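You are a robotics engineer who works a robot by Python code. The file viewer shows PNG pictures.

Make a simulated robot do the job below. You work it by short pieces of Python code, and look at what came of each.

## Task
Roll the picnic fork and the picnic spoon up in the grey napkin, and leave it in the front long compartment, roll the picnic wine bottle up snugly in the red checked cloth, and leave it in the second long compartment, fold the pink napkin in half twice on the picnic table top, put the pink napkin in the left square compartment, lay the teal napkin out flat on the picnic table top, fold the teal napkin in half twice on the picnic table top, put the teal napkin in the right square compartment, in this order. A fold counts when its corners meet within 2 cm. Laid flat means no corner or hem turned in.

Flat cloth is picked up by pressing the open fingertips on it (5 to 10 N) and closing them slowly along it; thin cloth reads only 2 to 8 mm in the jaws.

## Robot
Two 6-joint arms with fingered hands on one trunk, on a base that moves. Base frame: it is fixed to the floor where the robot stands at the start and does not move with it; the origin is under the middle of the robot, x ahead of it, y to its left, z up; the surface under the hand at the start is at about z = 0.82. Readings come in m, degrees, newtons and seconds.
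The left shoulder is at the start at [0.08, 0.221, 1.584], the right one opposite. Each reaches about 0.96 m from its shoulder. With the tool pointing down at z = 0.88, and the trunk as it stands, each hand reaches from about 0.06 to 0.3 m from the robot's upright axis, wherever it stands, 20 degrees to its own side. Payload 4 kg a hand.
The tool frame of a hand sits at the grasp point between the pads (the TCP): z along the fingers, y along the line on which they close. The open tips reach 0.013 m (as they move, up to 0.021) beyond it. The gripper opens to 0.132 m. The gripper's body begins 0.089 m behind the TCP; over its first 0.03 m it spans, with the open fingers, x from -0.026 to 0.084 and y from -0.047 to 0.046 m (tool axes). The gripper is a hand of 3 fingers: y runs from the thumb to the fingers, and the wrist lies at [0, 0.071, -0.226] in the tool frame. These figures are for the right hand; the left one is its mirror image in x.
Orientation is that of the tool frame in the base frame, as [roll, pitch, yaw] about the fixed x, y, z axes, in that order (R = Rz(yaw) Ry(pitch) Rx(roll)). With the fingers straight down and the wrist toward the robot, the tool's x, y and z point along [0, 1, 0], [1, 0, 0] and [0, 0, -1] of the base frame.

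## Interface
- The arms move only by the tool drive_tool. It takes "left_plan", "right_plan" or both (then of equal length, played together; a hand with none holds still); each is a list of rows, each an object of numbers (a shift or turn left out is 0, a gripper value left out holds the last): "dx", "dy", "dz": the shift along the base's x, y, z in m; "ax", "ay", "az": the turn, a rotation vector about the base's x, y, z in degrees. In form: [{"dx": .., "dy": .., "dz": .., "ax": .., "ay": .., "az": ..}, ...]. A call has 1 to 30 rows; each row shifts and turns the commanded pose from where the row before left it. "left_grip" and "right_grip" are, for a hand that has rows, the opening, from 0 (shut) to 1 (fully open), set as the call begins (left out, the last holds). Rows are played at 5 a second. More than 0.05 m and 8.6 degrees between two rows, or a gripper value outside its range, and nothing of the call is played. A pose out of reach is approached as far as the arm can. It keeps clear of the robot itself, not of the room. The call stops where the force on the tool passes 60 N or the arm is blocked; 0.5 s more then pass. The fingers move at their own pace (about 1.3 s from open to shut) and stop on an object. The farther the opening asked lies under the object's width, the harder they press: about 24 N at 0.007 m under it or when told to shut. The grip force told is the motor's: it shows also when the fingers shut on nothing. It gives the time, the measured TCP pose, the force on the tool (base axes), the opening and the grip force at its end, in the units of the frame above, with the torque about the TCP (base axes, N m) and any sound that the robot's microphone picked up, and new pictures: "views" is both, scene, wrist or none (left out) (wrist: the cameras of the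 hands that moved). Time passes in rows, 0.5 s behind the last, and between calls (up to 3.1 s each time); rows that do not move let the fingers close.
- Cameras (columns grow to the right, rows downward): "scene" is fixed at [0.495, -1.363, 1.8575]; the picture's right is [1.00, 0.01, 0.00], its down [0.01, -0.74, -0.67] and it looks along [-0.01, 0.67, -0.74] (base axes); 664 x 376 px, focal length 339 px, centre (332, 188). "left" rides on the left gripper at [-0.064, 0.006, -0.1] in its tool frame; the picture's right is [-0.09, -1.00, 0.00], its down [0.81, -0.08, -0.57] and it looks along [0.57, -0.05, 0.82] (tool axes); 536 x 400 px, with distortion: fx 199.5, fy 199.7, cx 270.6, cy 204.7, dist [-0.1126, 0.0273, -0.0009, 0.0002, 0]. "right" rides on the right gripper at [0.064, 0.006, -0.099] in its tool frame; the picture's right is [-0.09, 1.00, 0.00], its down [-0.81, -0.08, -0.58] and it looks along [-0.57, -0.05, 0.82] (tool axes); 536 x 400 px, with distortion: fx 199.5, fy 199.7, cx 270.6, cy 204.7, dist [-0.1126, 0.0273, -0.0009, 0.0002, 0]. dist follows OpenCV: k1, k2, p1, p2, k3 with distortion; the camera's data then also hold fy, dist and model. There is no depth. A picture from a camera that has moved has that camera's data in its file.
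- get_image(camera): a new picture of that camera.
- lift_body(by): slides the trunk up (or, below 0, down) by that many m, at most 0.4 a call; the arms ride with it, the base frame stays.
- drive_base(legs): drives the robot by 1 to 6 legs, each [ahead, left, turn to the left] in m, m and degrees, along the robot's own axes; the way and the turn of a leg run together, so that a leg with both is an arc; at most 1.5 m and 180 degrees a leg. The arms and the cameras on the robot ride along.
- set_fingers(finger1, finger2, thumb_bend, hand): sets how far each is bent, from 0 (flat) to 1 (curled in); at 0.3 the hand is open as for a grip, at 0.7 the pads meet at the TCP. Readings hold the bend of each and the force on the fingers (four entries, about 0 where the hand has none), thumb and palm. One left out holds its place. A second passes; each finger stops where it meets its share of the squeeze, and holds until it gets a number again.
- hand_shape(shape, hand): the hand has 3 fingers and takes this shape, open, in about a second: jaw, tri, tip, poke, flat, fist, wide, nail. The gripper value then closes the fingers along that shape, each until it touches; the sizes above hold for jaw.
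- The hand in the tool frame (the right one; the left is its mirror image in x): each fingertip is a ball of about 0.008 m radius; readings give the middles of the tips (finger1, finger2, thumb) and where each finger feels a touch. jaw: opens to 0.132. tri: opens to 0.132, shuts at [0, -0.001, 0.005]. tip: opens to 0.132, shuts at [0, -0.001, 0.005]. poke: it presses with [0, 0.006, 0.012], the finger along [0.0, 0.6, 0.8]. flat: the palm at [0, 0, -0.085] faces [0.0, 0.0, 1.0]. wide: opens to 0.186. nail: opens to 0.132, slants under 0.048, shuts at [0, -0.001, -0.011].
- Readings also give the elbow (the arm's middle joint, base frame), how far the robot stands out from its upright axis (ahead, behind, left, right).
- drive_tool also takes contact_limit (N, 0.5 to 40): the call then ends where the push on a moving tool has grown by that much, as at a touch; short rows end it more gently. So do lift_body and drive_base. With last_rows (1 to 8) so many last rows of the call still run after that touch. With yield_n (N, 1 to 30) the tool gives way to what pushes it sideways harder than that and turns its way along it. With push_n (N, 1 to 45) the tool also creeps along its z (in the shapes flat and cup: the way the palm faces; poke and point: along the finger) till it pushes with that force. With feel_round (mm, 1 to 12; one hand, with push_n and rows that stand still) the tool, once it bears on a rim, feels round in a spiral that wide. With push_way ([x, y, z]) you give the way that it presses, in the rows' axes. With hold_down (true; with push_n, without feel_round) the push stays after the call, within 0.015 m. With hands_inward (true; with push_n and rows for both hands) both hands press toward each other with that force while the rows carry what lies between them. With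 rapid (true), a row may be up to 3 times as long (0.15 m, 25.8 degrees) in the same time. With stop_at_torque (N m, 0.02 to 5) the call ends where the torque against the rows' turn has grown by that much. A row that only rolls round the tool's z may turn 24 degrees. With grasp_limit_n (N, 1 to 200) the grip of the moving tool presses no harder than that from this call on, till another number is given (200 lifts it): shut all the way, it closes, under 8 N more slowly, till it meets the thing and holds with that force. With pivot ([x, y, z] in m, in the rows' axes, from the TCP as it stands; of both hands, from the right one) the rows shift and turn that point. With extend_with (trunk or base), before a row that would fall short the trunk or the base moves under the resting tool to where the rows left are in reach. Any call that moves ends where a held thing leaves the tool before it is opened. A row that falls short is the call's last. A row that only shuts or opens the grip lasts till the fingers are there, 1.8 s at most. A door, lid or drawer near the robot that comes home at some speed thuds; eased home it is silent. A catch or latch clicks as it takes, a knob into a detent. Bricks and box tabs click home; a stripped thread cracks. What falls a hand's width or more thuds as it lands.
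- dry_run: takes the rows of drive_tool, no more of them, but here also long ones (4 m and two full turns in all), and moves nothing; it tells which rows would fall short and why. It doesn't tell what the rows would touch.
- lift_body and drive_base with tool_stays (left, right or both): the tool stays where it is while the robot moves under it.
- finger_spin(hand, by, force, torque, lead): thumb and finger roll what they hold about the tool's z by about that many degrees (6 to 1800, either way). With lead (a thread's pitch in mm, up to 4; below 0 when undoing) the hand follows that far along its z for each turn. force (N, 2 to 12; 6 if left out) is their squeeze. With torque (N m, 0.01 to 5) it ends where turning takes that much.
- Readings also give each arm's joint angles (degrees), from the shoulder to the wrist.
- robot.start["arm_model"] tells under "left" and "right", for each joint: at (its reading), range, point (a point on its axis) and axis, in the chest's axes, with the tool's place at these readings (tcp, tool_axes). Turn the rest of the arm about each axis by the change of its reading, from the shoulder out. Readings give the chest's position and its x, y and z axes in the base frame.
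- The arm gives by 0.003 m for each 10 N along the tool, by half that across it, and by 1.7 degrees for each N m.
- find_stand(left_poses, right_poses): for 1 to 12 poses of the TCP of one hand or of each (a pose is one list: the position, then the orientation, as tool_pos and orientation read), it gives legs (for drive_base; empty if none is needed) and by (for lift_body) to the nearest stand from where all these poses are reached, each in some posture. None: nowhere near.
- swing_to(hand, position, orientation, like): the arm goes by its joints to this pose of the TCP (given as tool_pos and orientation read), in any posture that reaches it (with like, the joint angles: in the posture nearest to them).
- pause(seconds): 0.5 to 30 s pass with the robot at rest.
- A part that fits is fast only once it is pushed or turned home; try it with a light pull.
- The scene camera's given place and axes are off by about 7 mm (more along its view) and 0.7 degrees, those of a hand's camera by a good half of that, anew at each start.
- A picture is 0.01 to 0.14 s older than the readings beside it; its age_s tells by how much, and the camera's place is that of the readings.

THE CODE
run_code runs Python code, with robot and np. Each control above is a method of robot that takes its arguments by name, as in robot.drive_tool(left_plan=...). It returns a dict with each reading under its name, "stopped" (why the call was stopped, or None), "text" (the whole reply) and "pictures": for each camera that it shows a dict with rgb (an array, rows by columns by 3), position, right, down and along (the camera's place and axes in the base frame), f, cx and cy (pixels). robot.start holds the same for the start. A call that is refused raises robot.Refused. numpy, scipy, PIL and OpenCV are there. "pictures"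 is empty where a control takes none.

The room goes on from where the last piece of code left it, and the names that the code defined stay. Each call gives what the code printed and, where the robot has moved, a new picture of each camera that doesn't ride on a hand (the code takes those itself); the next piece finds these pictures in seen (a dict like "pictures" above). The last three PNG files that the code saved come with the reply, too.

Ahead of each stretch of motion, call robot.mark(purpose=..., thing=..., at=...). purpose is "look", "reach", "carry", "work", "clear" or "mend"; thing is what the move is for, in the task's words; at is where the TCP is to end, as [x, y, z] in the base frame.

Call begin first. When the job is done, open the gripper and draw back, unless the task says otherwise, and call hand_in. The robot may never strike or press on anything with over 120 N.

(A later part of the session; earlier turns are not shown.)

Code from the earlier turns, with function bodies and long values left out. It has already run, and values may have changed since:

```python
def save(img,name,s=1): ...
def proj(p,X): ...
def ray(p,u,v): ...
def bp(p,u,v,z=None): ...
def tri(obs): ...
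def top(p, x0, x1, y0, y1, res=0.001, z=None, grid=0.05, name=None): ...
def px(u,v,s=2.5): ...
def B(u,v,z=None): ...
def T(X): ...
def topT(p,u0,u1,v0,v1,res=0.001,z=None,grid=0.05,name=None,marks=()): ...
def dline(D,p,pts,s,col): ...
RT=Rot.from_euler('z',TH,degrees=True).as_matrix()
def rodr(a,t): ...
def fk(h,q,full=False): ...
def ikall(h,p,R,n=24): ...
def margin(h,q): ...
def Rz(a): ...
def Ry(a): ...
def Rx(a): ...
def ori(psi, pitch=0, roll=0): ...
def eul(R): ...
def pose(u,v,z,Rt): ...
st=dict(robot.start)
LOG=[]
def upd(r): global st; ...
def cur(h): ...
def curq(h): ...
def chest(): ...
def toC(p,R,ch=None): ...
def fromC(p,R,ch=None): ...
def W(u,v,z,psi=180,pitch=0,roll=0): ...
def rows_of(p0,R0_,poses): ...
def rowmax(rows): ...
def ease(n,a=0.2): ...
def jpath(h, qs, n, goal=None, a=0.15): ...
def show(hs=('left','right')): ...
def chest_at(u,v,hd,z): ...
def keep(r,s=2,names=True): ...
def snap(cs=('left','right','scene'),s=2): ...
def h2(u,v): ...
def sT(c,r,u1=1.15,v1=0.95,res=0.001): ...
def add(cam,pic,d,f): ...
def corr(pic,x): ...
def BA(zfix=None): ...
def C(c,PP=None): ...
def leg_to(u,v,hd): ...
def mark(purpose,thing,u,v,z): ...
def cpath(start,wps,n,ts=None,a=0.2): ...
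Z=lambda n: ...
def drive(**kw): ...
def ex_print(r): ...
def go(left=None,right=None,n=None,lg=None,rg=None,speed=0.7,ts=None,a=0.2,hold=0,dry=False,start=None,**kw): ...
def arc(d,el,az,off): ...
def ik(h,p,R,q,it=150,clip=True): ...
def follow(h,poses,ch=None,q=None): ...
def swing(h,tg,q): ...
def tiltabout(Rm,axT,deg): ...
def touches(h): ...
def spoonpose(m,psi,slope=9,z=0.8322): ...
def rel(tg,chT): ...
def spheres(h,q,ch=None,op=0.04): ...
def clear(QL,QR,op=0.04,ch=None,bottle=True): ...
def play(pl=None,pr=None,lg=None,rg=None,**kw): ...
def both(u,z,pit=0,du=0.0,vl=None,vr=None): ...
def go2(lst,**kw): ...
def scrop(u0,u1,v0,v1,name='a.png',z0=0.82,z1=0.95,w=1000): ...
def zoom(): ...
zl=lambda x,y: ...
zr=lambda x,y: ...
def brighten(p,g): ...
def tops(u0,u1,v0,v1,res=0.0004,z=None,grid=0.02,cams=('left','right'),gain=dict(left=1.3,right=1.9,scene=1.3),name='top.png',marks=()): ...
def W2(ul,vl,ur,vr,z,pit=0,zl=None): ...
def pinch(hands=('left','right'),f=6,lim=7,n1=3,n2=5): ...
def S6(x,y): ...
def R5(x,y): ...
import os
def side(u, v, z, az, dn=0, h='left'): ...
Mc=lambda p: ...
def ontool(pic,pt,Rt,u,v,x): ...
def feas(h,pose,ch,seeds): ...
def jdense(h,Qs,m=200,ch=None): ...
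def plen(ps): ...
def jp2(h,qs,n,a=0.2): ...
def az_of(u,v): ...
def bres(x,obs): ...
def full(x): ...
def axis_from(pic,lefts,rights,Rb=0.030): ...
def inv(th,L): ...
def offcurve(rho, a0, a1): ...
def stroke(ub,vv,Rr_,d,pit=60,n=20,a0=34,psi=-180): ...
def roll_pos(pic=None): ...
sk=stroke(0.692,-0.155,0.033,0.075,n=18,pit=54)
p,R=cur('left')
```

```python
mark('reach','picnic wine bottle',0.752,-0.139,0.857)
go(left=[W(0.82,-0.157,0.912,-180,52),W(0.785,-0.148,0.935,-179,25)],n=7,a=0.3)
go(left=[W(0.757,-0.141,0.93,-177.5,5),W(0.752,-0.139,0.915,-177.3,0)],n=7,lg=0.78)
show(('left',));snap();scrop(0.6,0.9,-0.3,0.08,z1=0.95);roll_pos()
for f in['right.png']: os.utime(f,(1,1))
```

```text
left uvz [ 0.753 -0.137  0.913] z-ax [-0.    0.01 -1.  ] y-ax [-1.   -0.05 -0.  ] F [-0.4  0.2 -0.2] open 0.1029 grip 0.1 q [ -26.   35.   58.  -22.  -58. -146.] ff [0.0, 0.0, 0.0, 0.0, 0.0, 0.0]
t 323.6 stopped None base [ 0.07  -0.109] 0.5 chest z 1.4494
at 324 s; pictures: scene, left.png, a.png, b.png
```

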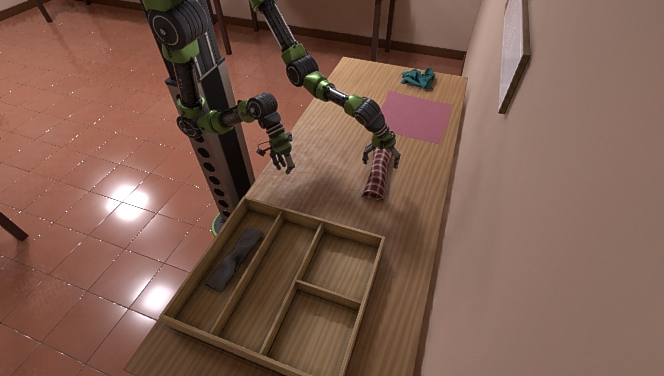

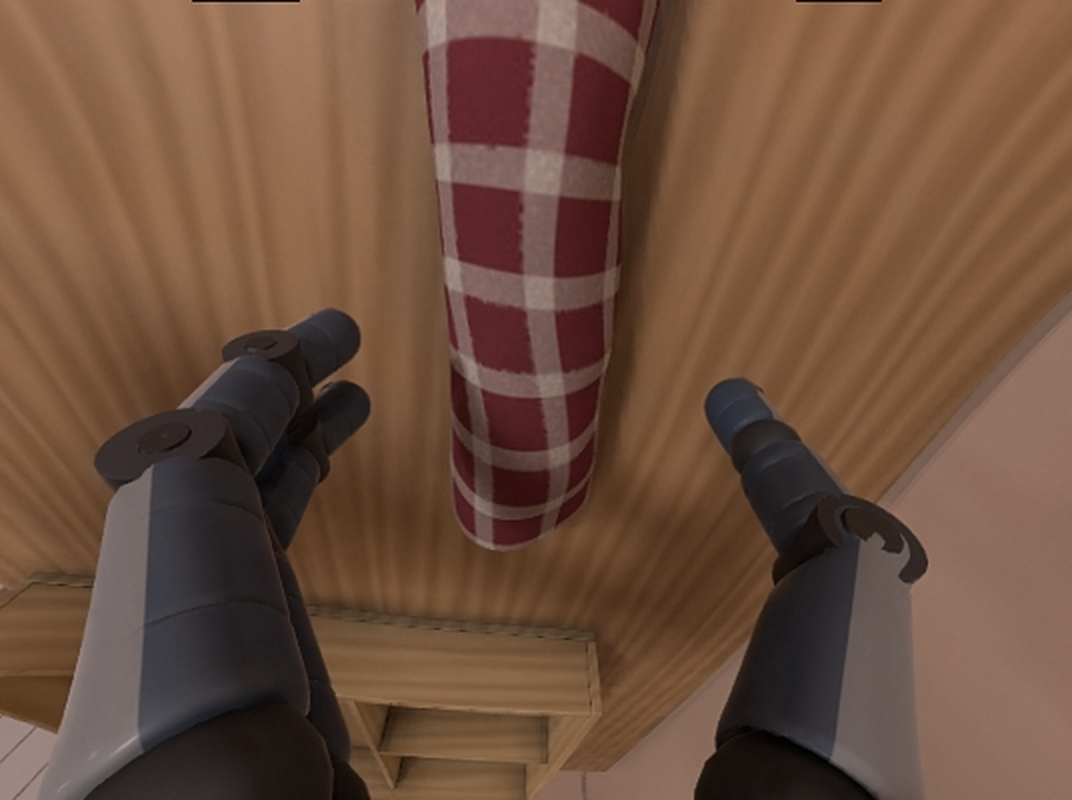

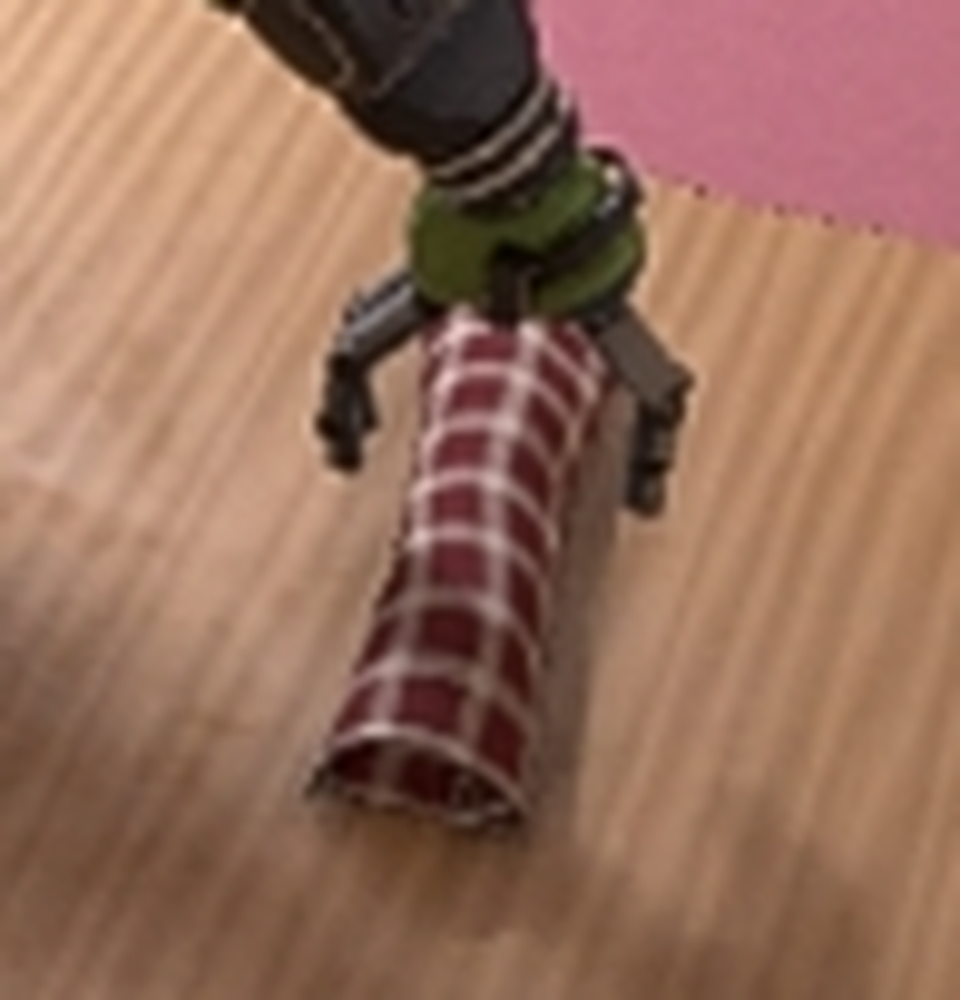

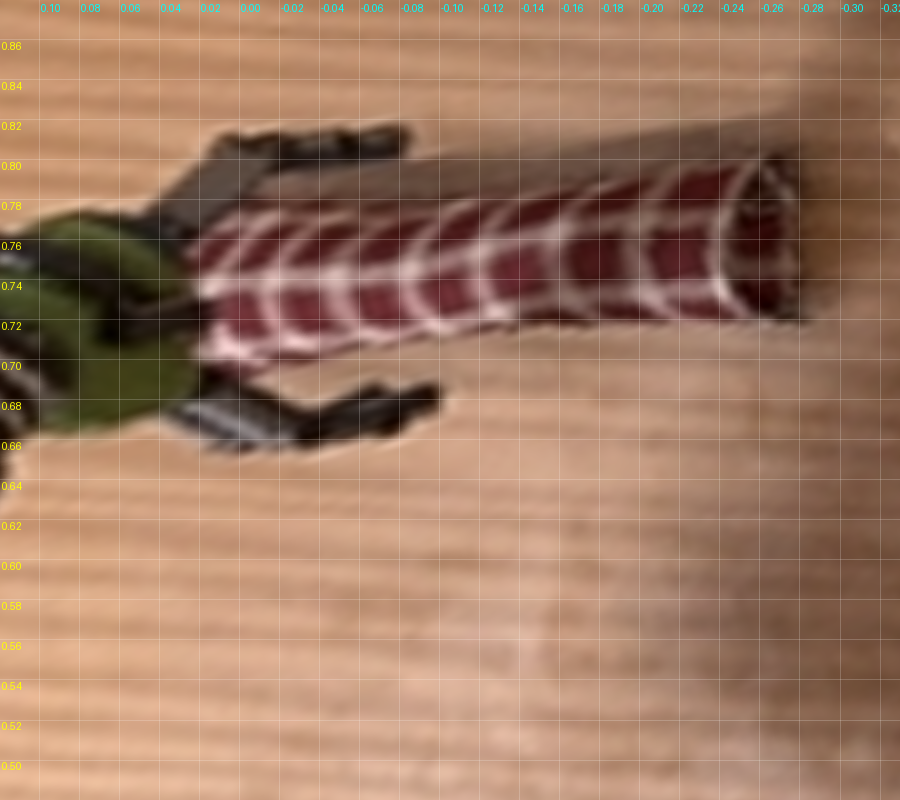

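```python
L=C('left');o=T(L['position'])
def axis_u(pic,a,b,zc=0.857):
    o=T(pic['position']);d1=T(ray(pic,*h2(*a)));d2=T(ray(pic,*h2(*b)));m=d1+d2;m/=np.linalg.norm(m)
    X=o+m*(zc-o[2])/m[2];return X.round(4),round(np.linalg.norm(np.cross(X-o,d1)),4)
for a,b in[((418,10),(650,30)),((432,140),(620,160)),((444,270),(618,285)),((450,360),(606,378)),((451,440),(596,452)),((453,500),(586,505))]:print(axis_u(L,a,b))
topT(brighten(L,1.3),0.66,0.85,-0.32,0.05,res=0.0004,z=0.857,grid=0.02,name='b.png')
```

```text
(array([ 0.737, -0.04 ,  0.857]), np.float64(0.034))
(array([ 0.739, -0.075,  0.857]), np.float64(0.0313))
(array([ 0.747, -0.119,  0.857]), np.float64(0.0334))
(array([ 0.75 , -0.159,  0.857]), np.float64(0.0342))
(array([ 0.753, -0.204,  0.857]), np.float64(0.0364))
(array([ 0.756, -0.246,  0.857]), np.float64(0.0375))
at 324 s; pictures: b.png
```

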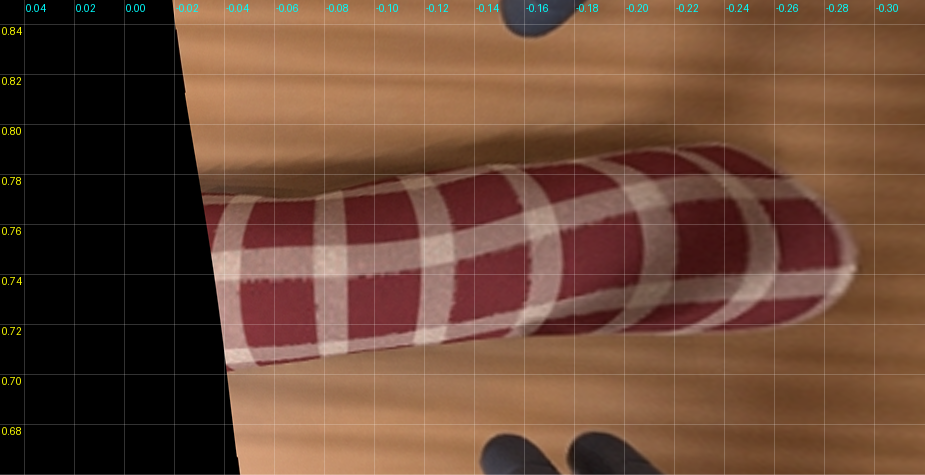

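```python
go(left=W(0.748,-0.131,0.859,-175),n=6)
drive(left_plan=Z(5),left_grip=0,grasp_limit_n=200)
show(('left',));touches('left')
mark('carry','picnic wine bottle',0.553,-0.66,0.866)
p,R=cur('left');go(left=(p+RT@[-0.003,0,0.022],R),n=6,hold=3)
show(('left',));touches('left');print(T(st['left_ft_torque']),st['left_mean force']);snap(('left','scene'));scrop(0.6,0.9,-0.3,0.08,z1=0.95)
```

```text
left uvz [ 0.746 -0.131  0.861] z-ax [-0.   -0.01 -1.  ] y-ax [-1.   -0.09  0.  ] F [-1.6  0.1  2.9] open 0.0565 grip 23.8 q [ -26.   35.   48.  -25.  -50. -139.] ff [0.0, 0.0, 0.0, 0.1, 1.0, 0.0]
t 328.5 stopped None base [ 0.07  -0.109] 0.5 chest z 1.4494
left tips [[-0.0119, 0.0375, 0.006], [0.012, 0.0367, 0.0054], [-0.0001, -0.0366, 0.0038]] touch [None, None, [0.0, -0.0287, 0.0047]]
left uvz [ 0.745 -0.133  0.882] z-ax [ 0.   -0.01 -1.  ] y-ax [-1.   -0.09  0.  ] F [0.4 0.8 5.6] open 0.033 grip 5.0 q [ -26.   34.   54.  -24.  -54. -141.] ff [0.0, 0.1, 0.0, 0.1, 0.4, 0.0]
t 330.9 stopped None base [ 0.07  -0.109] 0.5 chest z 1.4498
left tips [[-0.0118, 0.0214, 0.005], [0.0122, 0.0232, 0.0051], [0.0002, -0.0235, 0.003]] touch [None, None, [0.0004, -0.0181, 0.009]]
[-0.009 -0.035  0.   ] [0.46, 0.6, 3.43]
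at 331 s; pictures: scene, left.png, a.png
```

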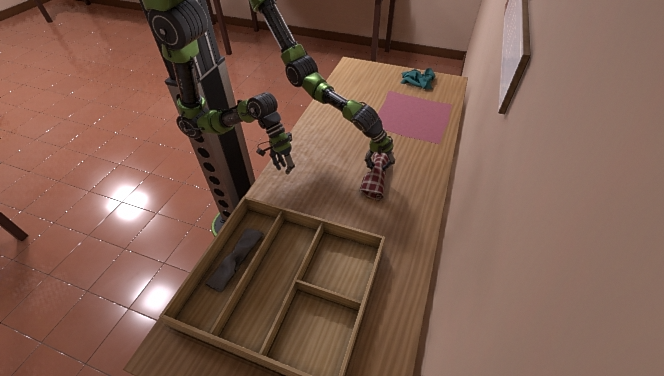

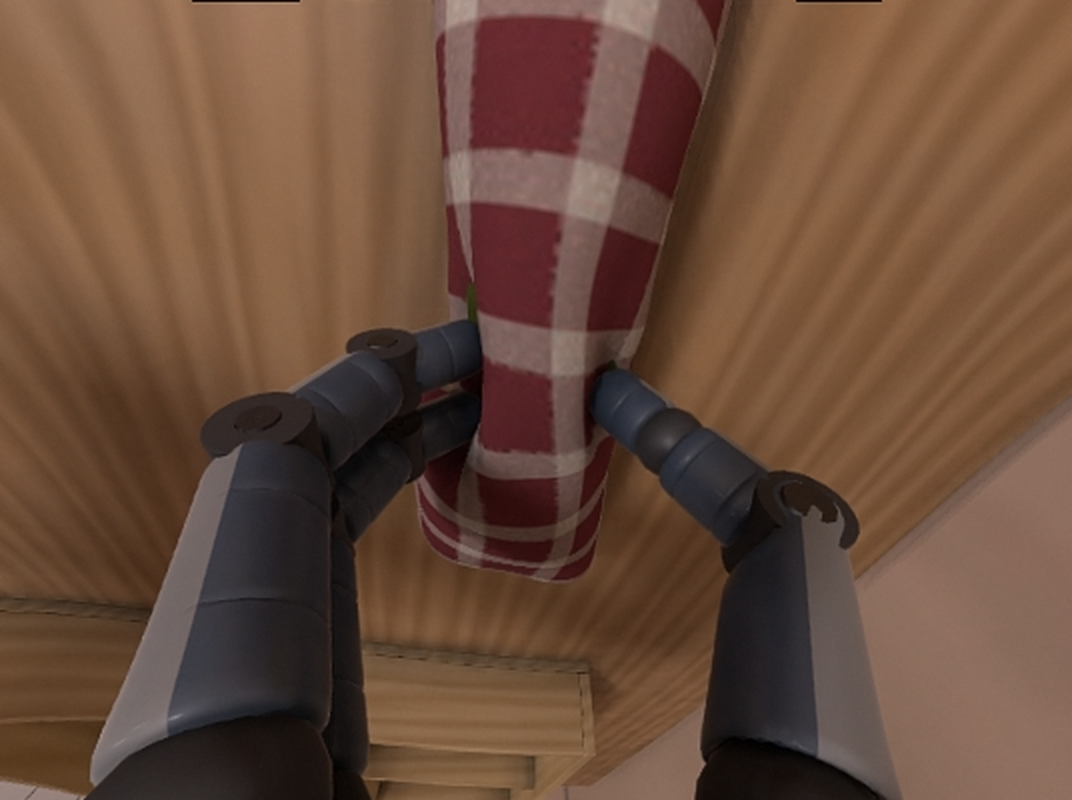

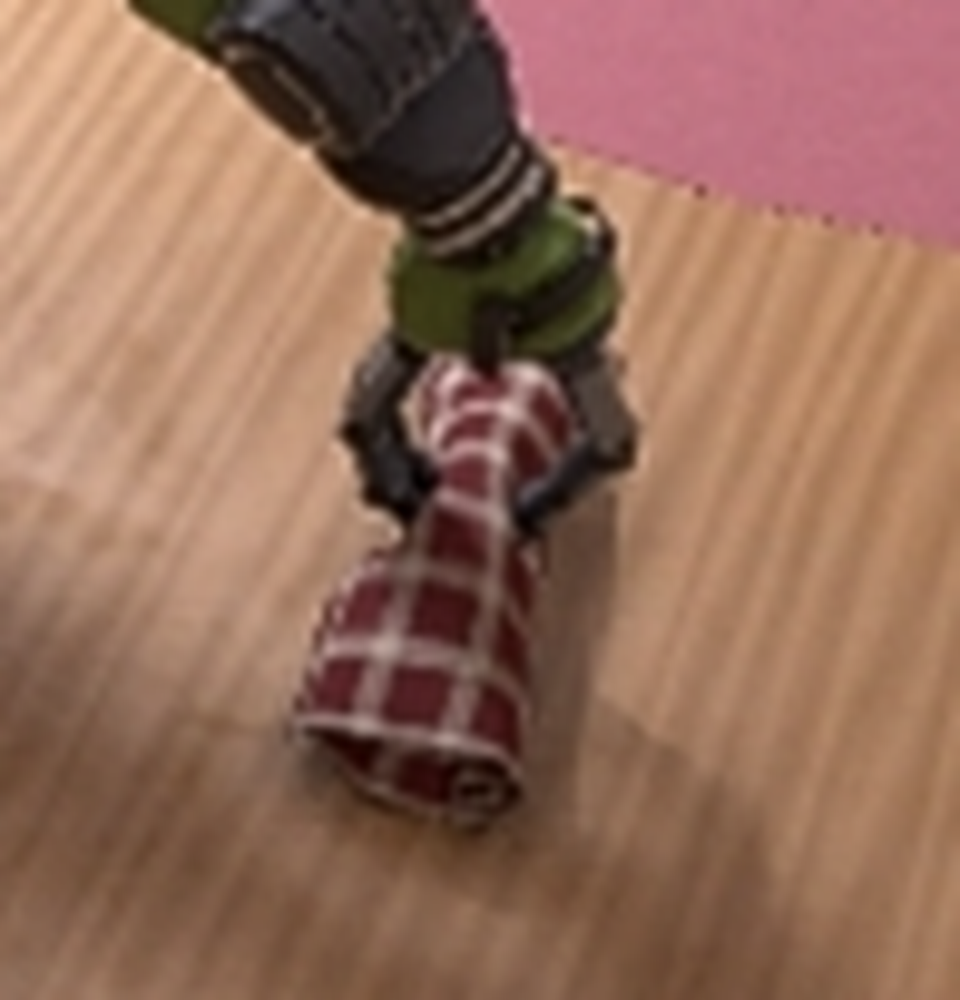

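```python
mark('mend','picnic wine bottle',0.748,-0.131,0.843)
p,R=cur('left')
play([(p,R)]*3+cpath((p,R),[W(0.748,-0.131,0.843,-175)],5),lg=0.75)
show(('left',));snap(('left','scene'));scrop(0.6,0.9,-0.3,0.08,z1=0.95)
```

```text
left uvz [ 0.747 -0.132  0.843] z-ax [-0. -0. -1.] y-ax [-1.   -0.08  0.  ] F [-0.1 -0.   0.3] open 0.0981 grip 0.0 q [ -26.   37.   43.  -26.  -46. -137.] ff [0.1, 0.0, 0.0, 0.0, 0.0, 0.1]
t 335.8 stopped None base [ 0.07  -0.109] 0.5 chest z 1.4504
at 336 s; pictures: scene, left.png, a.png
```

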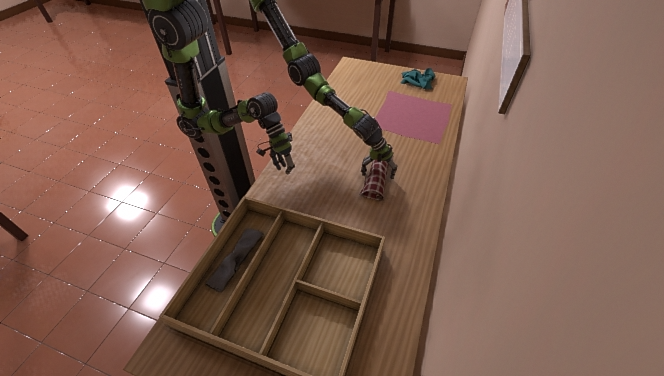

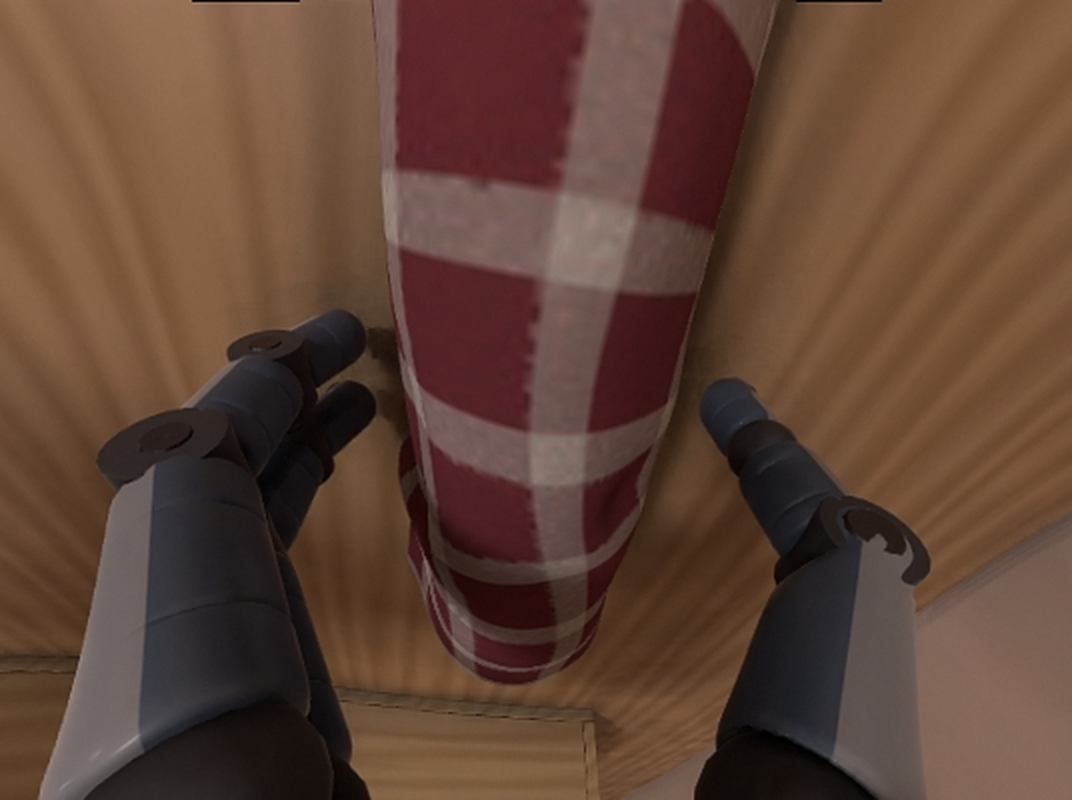

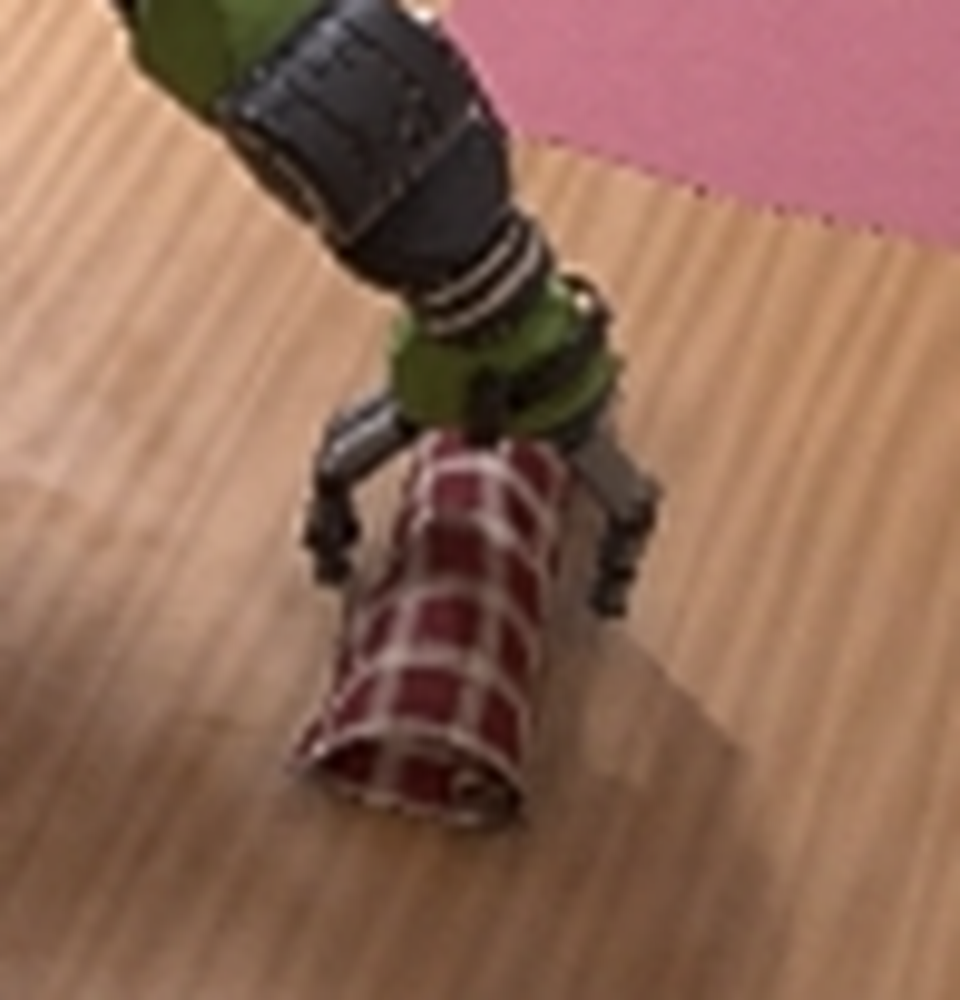

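```python
mark('reach','picnic wine bottle',0.748,-0.131,0.843)
drive(left_plan=Z(8),left_grip=0,grasp_limit_n=200)
show(('left',));touches('left');print(T(st['left_ft_torque']),st['left_mean force']);snap(('left','scene'));scrop(0.6,0.9,-0.3,0.08,z1=0.95)
```

```text
left uvz [ 0.748 -0.131  0.843] z-ax [-0.01 -0.   -1.  ] y-ax [-1.   -0.09  0.01] F [-1.6  0.2 -0.6] open 0.0525 grip 0.2 q [ -26.   37.   42.  -26.  -46. -137.] ff [0.0, 0.0, 0.0, 0.0, 0.1, 0.0]
t 339.0 stopped None base [ 0.07  -0.109] 0.5 chest z 1.4504
left tips [[-0.0113, 0.0302, 0.0066], [0.0123, 0.0301, 0.0065], [0.0, -0.0422, 0.0044]] touch None
[-0.007  0.051  0.01 ] [-0.42, 0.03, -0.09]
at 340 s; pictures: scene, left.png, a.png
```

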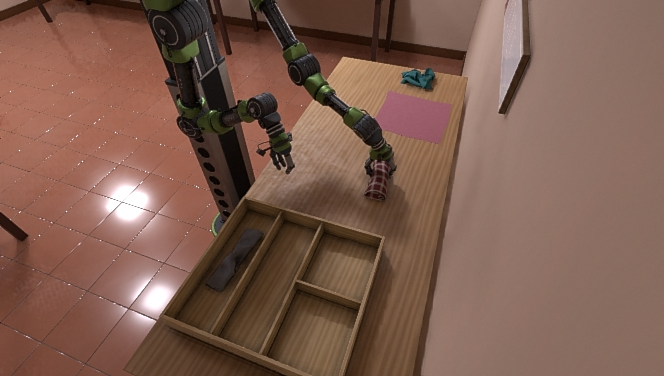

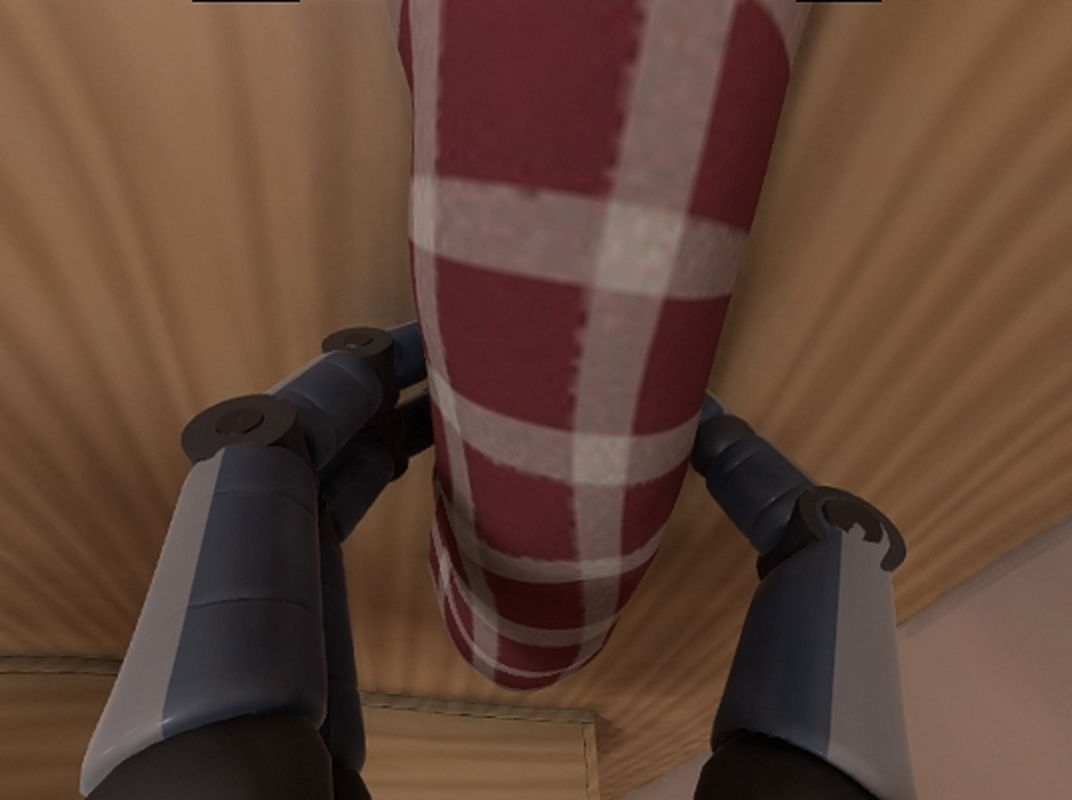

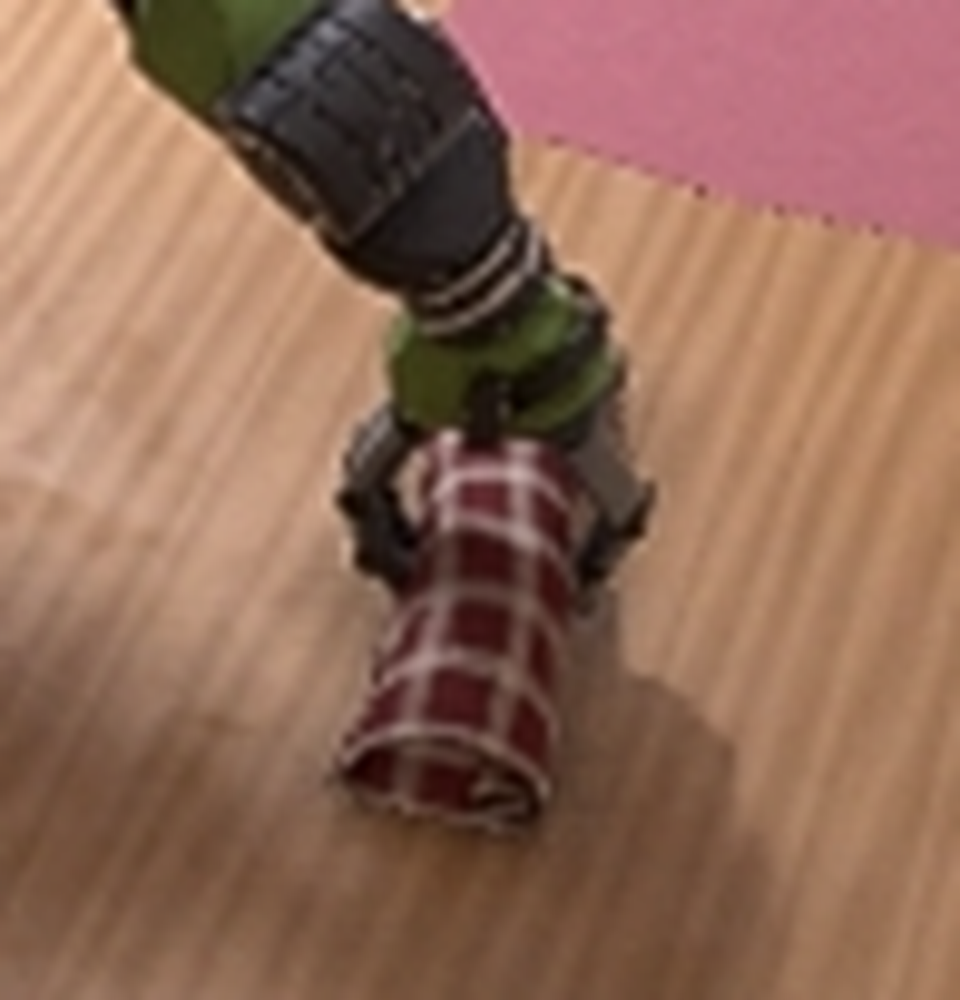

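```python
print(LOG[-1]['text'])
r=upd(robot.pause(seconds=0.5));show(('left',));touches('left');print(st['left_mean force'],st['left_bend'])
```

```text
t: 339.0
left_tool_pos: [0.665, -0.366, 0.8428]
left_orientation: [179.7, -0.1, -104.0]
left_force: [-1.4, 0.7, -0.6]
left_mean force: [-0.42, 0.03, -0.09]
left_ft_torque: [0.01, 0.05, 0.01]
left_opening: 0.0525
left_grip_force: 0.2
left_shape: jaw
left_bend: [0.56, 0.57, 0.5]
left_finger forces: [0.0, 0.0, 0.0, 0.0, 0.1, 0.0]
left_fingertips: [[-0.0113, 0.0302, 0.0066], [0.0123, 0.0301, 0.0065], [0.0, -0.0422, 0.0044]]
left_joint angles: [-25.9, 36.6, 0.0, 42.5, -26.3, -46.4, -137.1]
left_elbow: [0.3598, -0.1202, 1.1701]
right_tool_pos: [0.307, -0.498, 1.0004]
right_orientation: [-179.5, 0.3, -136.7]
right_force: [-0.4, 0.2, -0.6]
right_mean force: [-0.15, 0.05, 0.01]
right_ft_torque: [0.0, 0.02, -0.04]
right_opening: 0.0178
right_grip_force: 0.1
right_shape: jaw
right_bend: [0.64, 0.64, 0.65]
right_finger forces: [0.0, 0.0, 0.0, 0.0, 0.0, 0.1]
right_fingertips: [[0.0121, 0.0169, 0.0048], [-0.0122, 0.0176, 0.005], [0.0, -0.0193, 0.0048]]
right_joint angles: [2.8, -18.1, 0.0, 139.3, -16.2, -83.7, -158.0]
right_elbow: [-0.0366, -0.3301, 1.0839]
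left joints allow a turn about the tool's z of: [20.0, -30.0]
trunk travel left (down, up): [-0.703, 0.137]
robot x, y, heading: [0.0307, -0.1258, -18.4]
stands out: [0.751, 0.29, 0.315, 0.347]
chest position: [0.0354, -0.1267, 1.4504]
chest axes: [[0.9489, -0.3156, -0.002], [0.3156, 0.9489, 0.0008], [0.0017, -0.0014, 1.0]]
left uvz [ 0.747 -0.131  0.841] z-ax [-0.01 -0.   -1.  ] y-ax [-1.   -0.08  0.01] F [-0.6 -0.4 -0.3] open 0.0462 grip 23.8 q [ -26.   37.   42.  -26.  -46. -137.] ff [0.1, 0.1, 0.0, 0.0, 0.7, 0.0]
t 341.8 stopped None base [ 0.07  -0.109] 0.5 chest z 1.45
left tips [[-0.012, 0.0246, 0.0046], [0.012, 0.0229, 0.005], [0.0004, -0.0403, 0.0031]] touch [None, None, [0.001, -0.0321, -0.0003]]
[-0.2, 0.37, -0.8] [0.6, 0.61, 0.5]
at 342 s; pictures: scene
```

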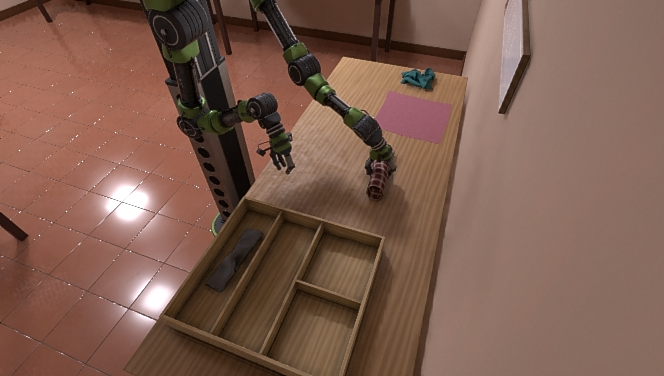

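```python
mark('carry','picnic wine bottle',0.545,-0.66,0.853)
p,R=cur('left');go(left=(p+RT@[-0.003,0,0.022],R),n=6,hold=4)
show(('left',));touches('left');print(T(st['left_ft_torque']),st['left_mean force']);snap(('left','scene'));scrop(0.6,0.9,-0.3,0.08,z1=0.95)
```

```text
left uvz [ 0.744 -0.13   0.866] z-ax [-0.  0. -1.] y-ax [-1.   -0.09  0.  ] F [ 0.1  1.  -7.2] open 0.0447 grip 24.4 q [ -26.   34.   50.  -25.  -52. -140.] ff [0.1, 0.2, 0.2, 0.0, 0.6, 0.1]
t 344.0 stopped None base [ 0.07  -0.109] 0.5 chest z 1.45
left tips [[-0.013, 0.0243, 0.0057], [0.012, 0.0229, 0.005], [-0.0004, -0.038, 0.0027]] touch [None, None, [-0.0014, -0.0318, -0.0016]]
[-0.082 -0.007  0.01 ] [0.13, -0.3, -7.14]
at 344 s; pictures: scene, left.png, a.png
```

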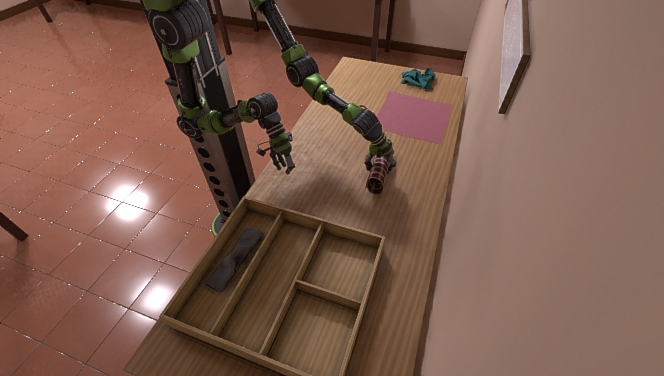

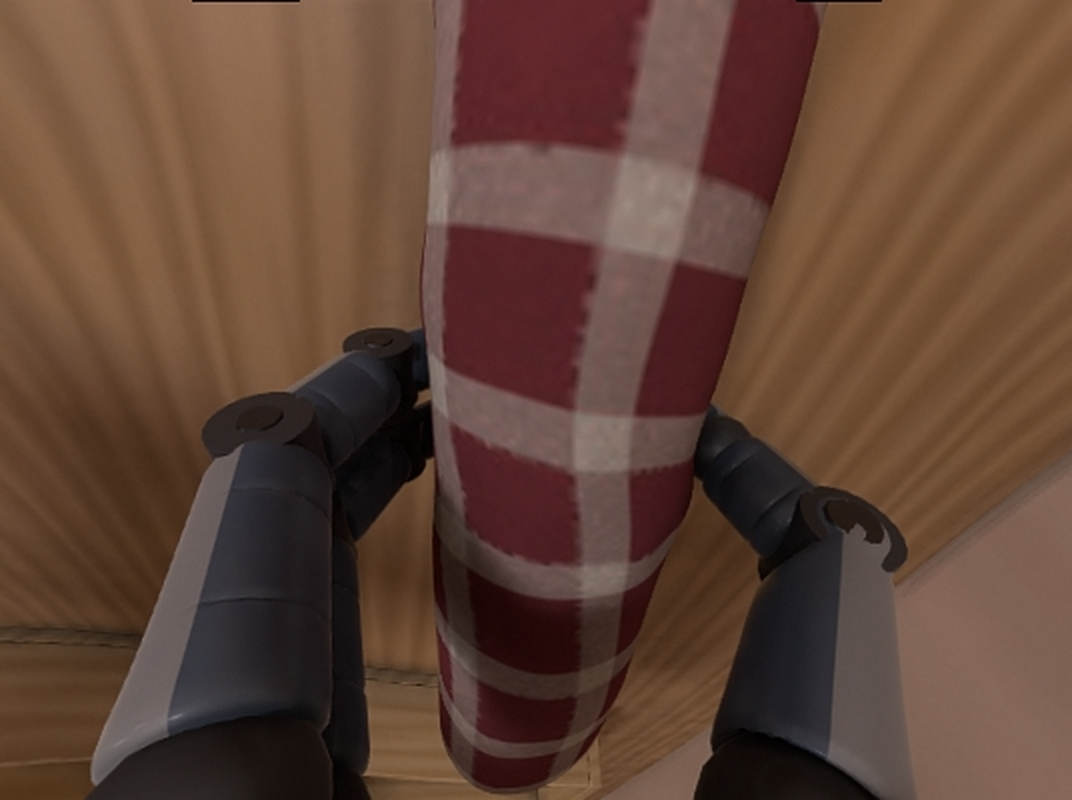

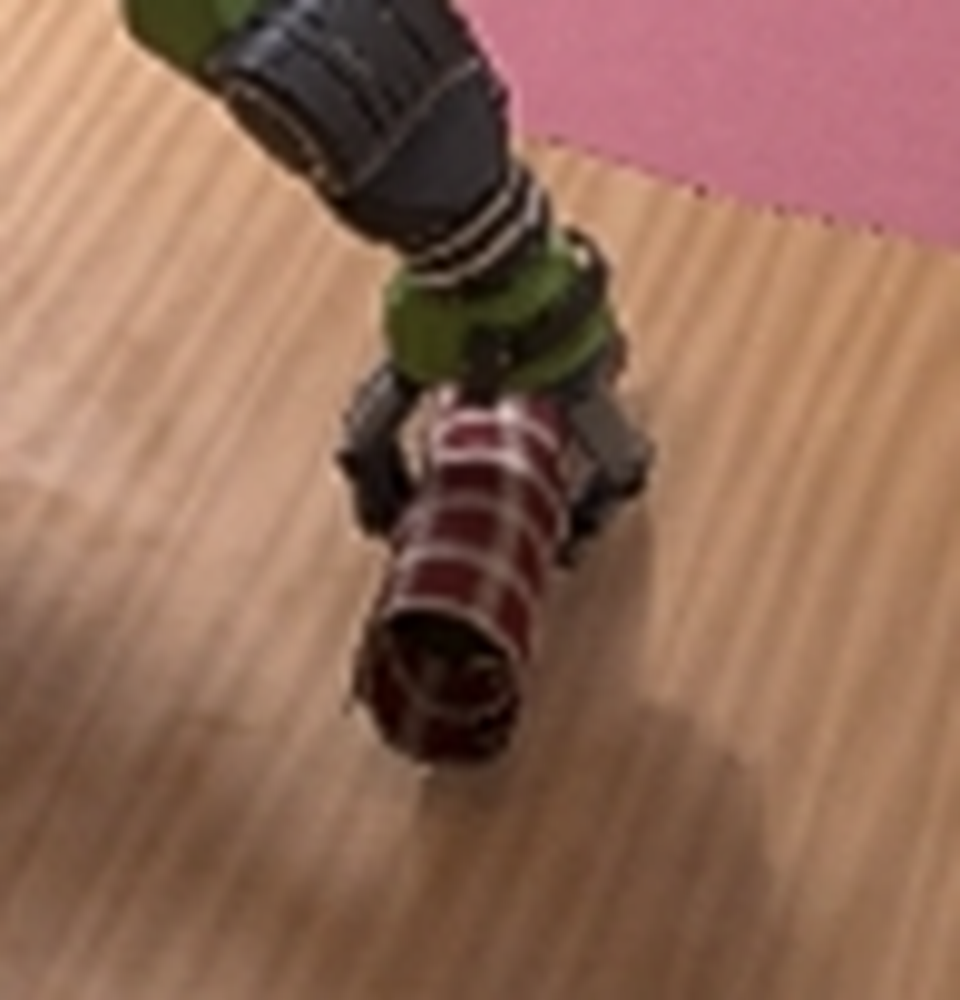

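```python
mark('mend','picnic wine bottle',0.754,-0.12,0.842)
go(left=W(0.747,-0.131,0.8425,-175),n=6)
show(('left',));print(T(st['left_ft_torque']))
p,R=cur('left')
play([(p,R)]*2+cpath((p,R),[W(0.7535,-0.1205,0.842,-175)],3),lg=0.66)
drive(left_plan=Z(10),left_grip=0)
show(('left',));touches('left');snap(('left','scene'));scrop(0.6,0.9,-0.3,0.08,z1=0.95)
```

```text
left uvz [ 0.748 -0.131  0.842] z-ax [ 0.01 -0.   -1.  ] y-ax [-1.   -0.09 -0.01] F [ 0.5 -0.2 -5.6] open 0.0443 grip 24.1 q [ -26.   36.   43.  -27.  -46. -136.] ff [0.1, 0.1, 0.0, 0.1, 0.7, 0.0]
t 345.9 stopped None base [ 0.07  -0.109] 0.5 chest z 1.4501
[ 0.035 -0.009  0.   ]
left uvz [ 0.753 -0.121  0.841] z-ax [-0. -0. -1.] y-ax [-1.   -0.08  0.  ] F [ 0.   0.2 -1.2] open 0.0493 grip 23.9 q [ -25.   37.   42.  -26.  -45. -138.] ff [0.0, 0.0, 0.1, 0.0, 4.8, 0.0]
t 351.9 stopped None base [ 0.07  -0.109] 0.5 chest z 1.4505
left tips [[-0.0121, 0.0352, 0.0053], [0.0117, 0.035, 0.0052], [-0.0003, -0.0289, 0.0033]] touch [None, None, [0.0, -0.0227, -0.0002]]
at 353 s; pictures: scene, left.png, a.png
```

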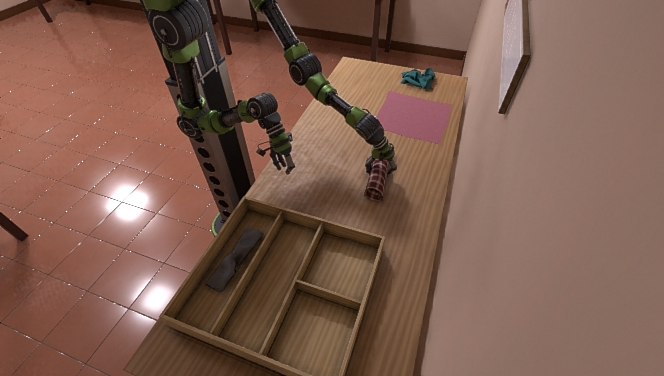

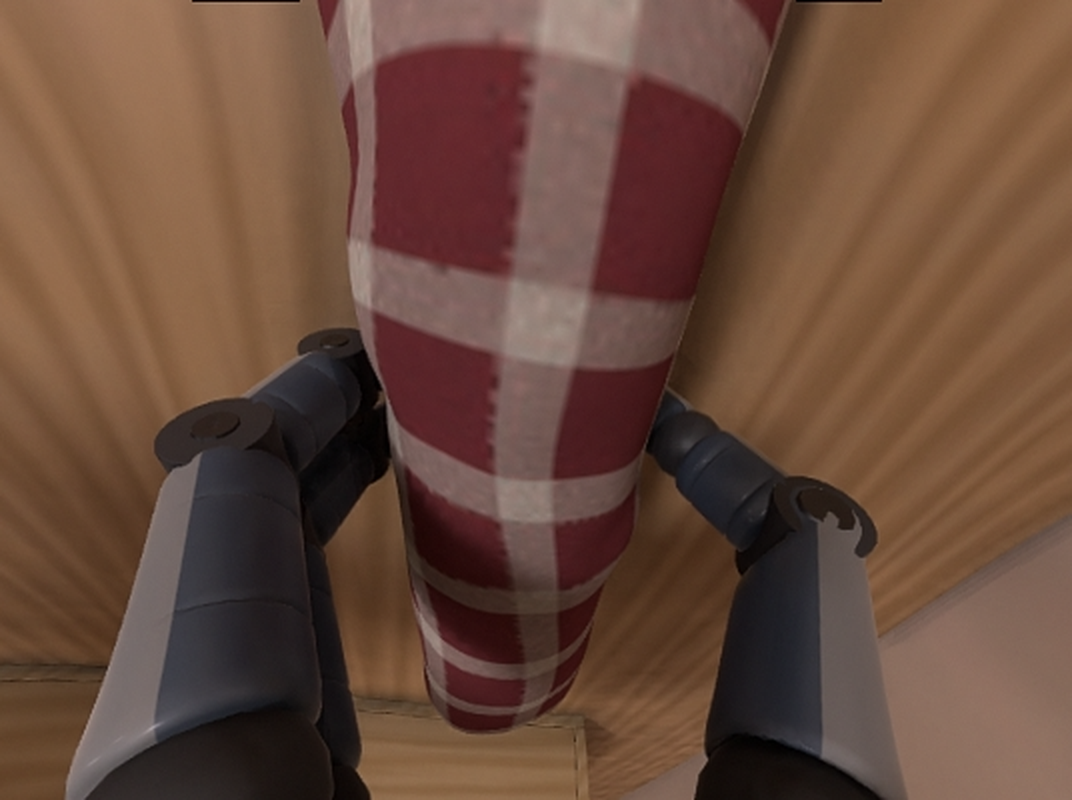

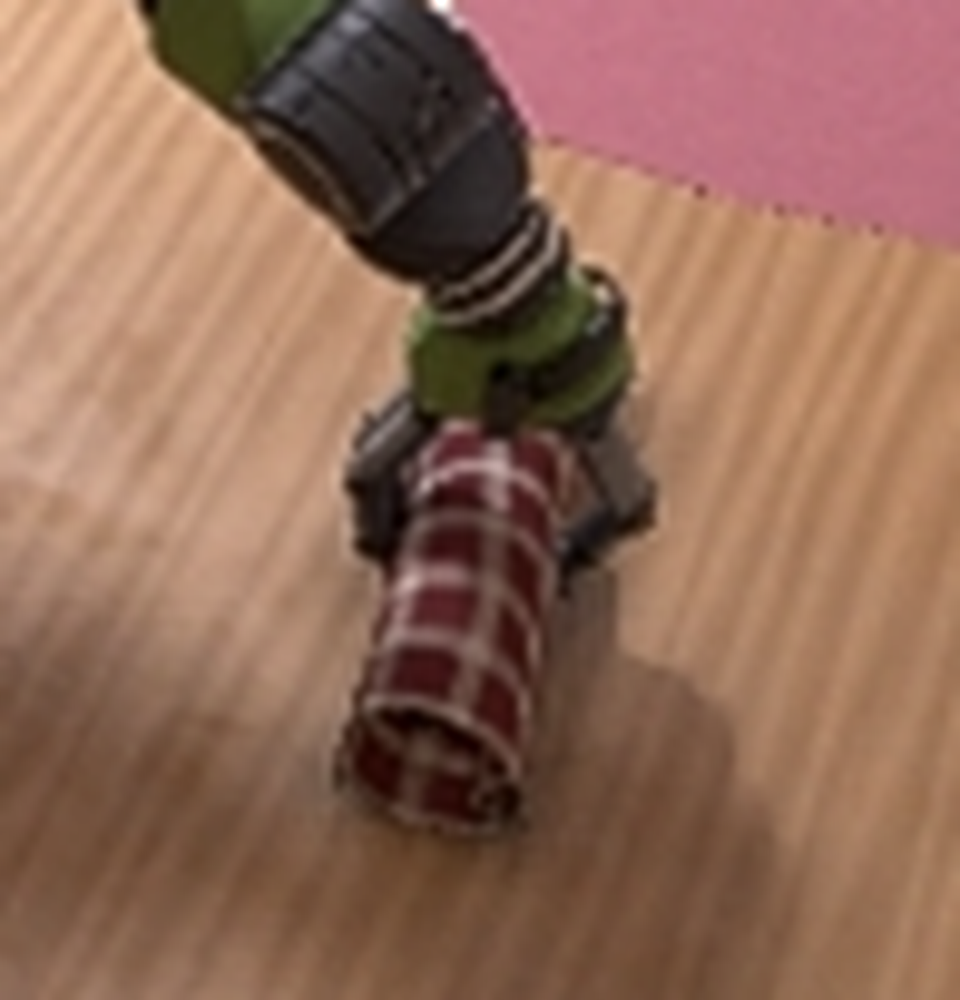

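```python
mark('carry','picnic wine bottle',0.555,-0.65,0.853)
p,R=cur('left');go(left=(p+RT@[-0.004,0,0.026],R),n=6,hold=4)
show(('left',));touches('left');print(T(st['left_ft_torque']),st['left_mean force']);snap(('left','scene'));scrop(0.6,0.9,-0.3,0.08,z1=0.95)
```

```text
left uvz [ 0.75  -0.121  0.869] z-ax [-0. -0. -1.] y-ax [-1.   -0.08  0.  ] F [ 0.4  0.  -8.7] open 0.0492 grip 24.3 q [ -25.   34.   51.  -24.  -52. -142.] ff [0.0, 0.0, 0.0, 0.0, 4.4, 0.0]
t 355.6 stopped None base [ 0.07  -0.109] 0.5 chest z 1.4505
left tips [[-0.0121, 0.0352, 0.0053], [0.0117, 0.035, 0.0052], [-0.0003, -0.0289, 0.0033]] touch [None, None, [0.0004, -0.0218, -0.0003]]
[ 0.022 -0.003  0.03 ] [-0.01, -0.24, -7.68]
at 356 s; pictures: scene, left.png, a.png
```

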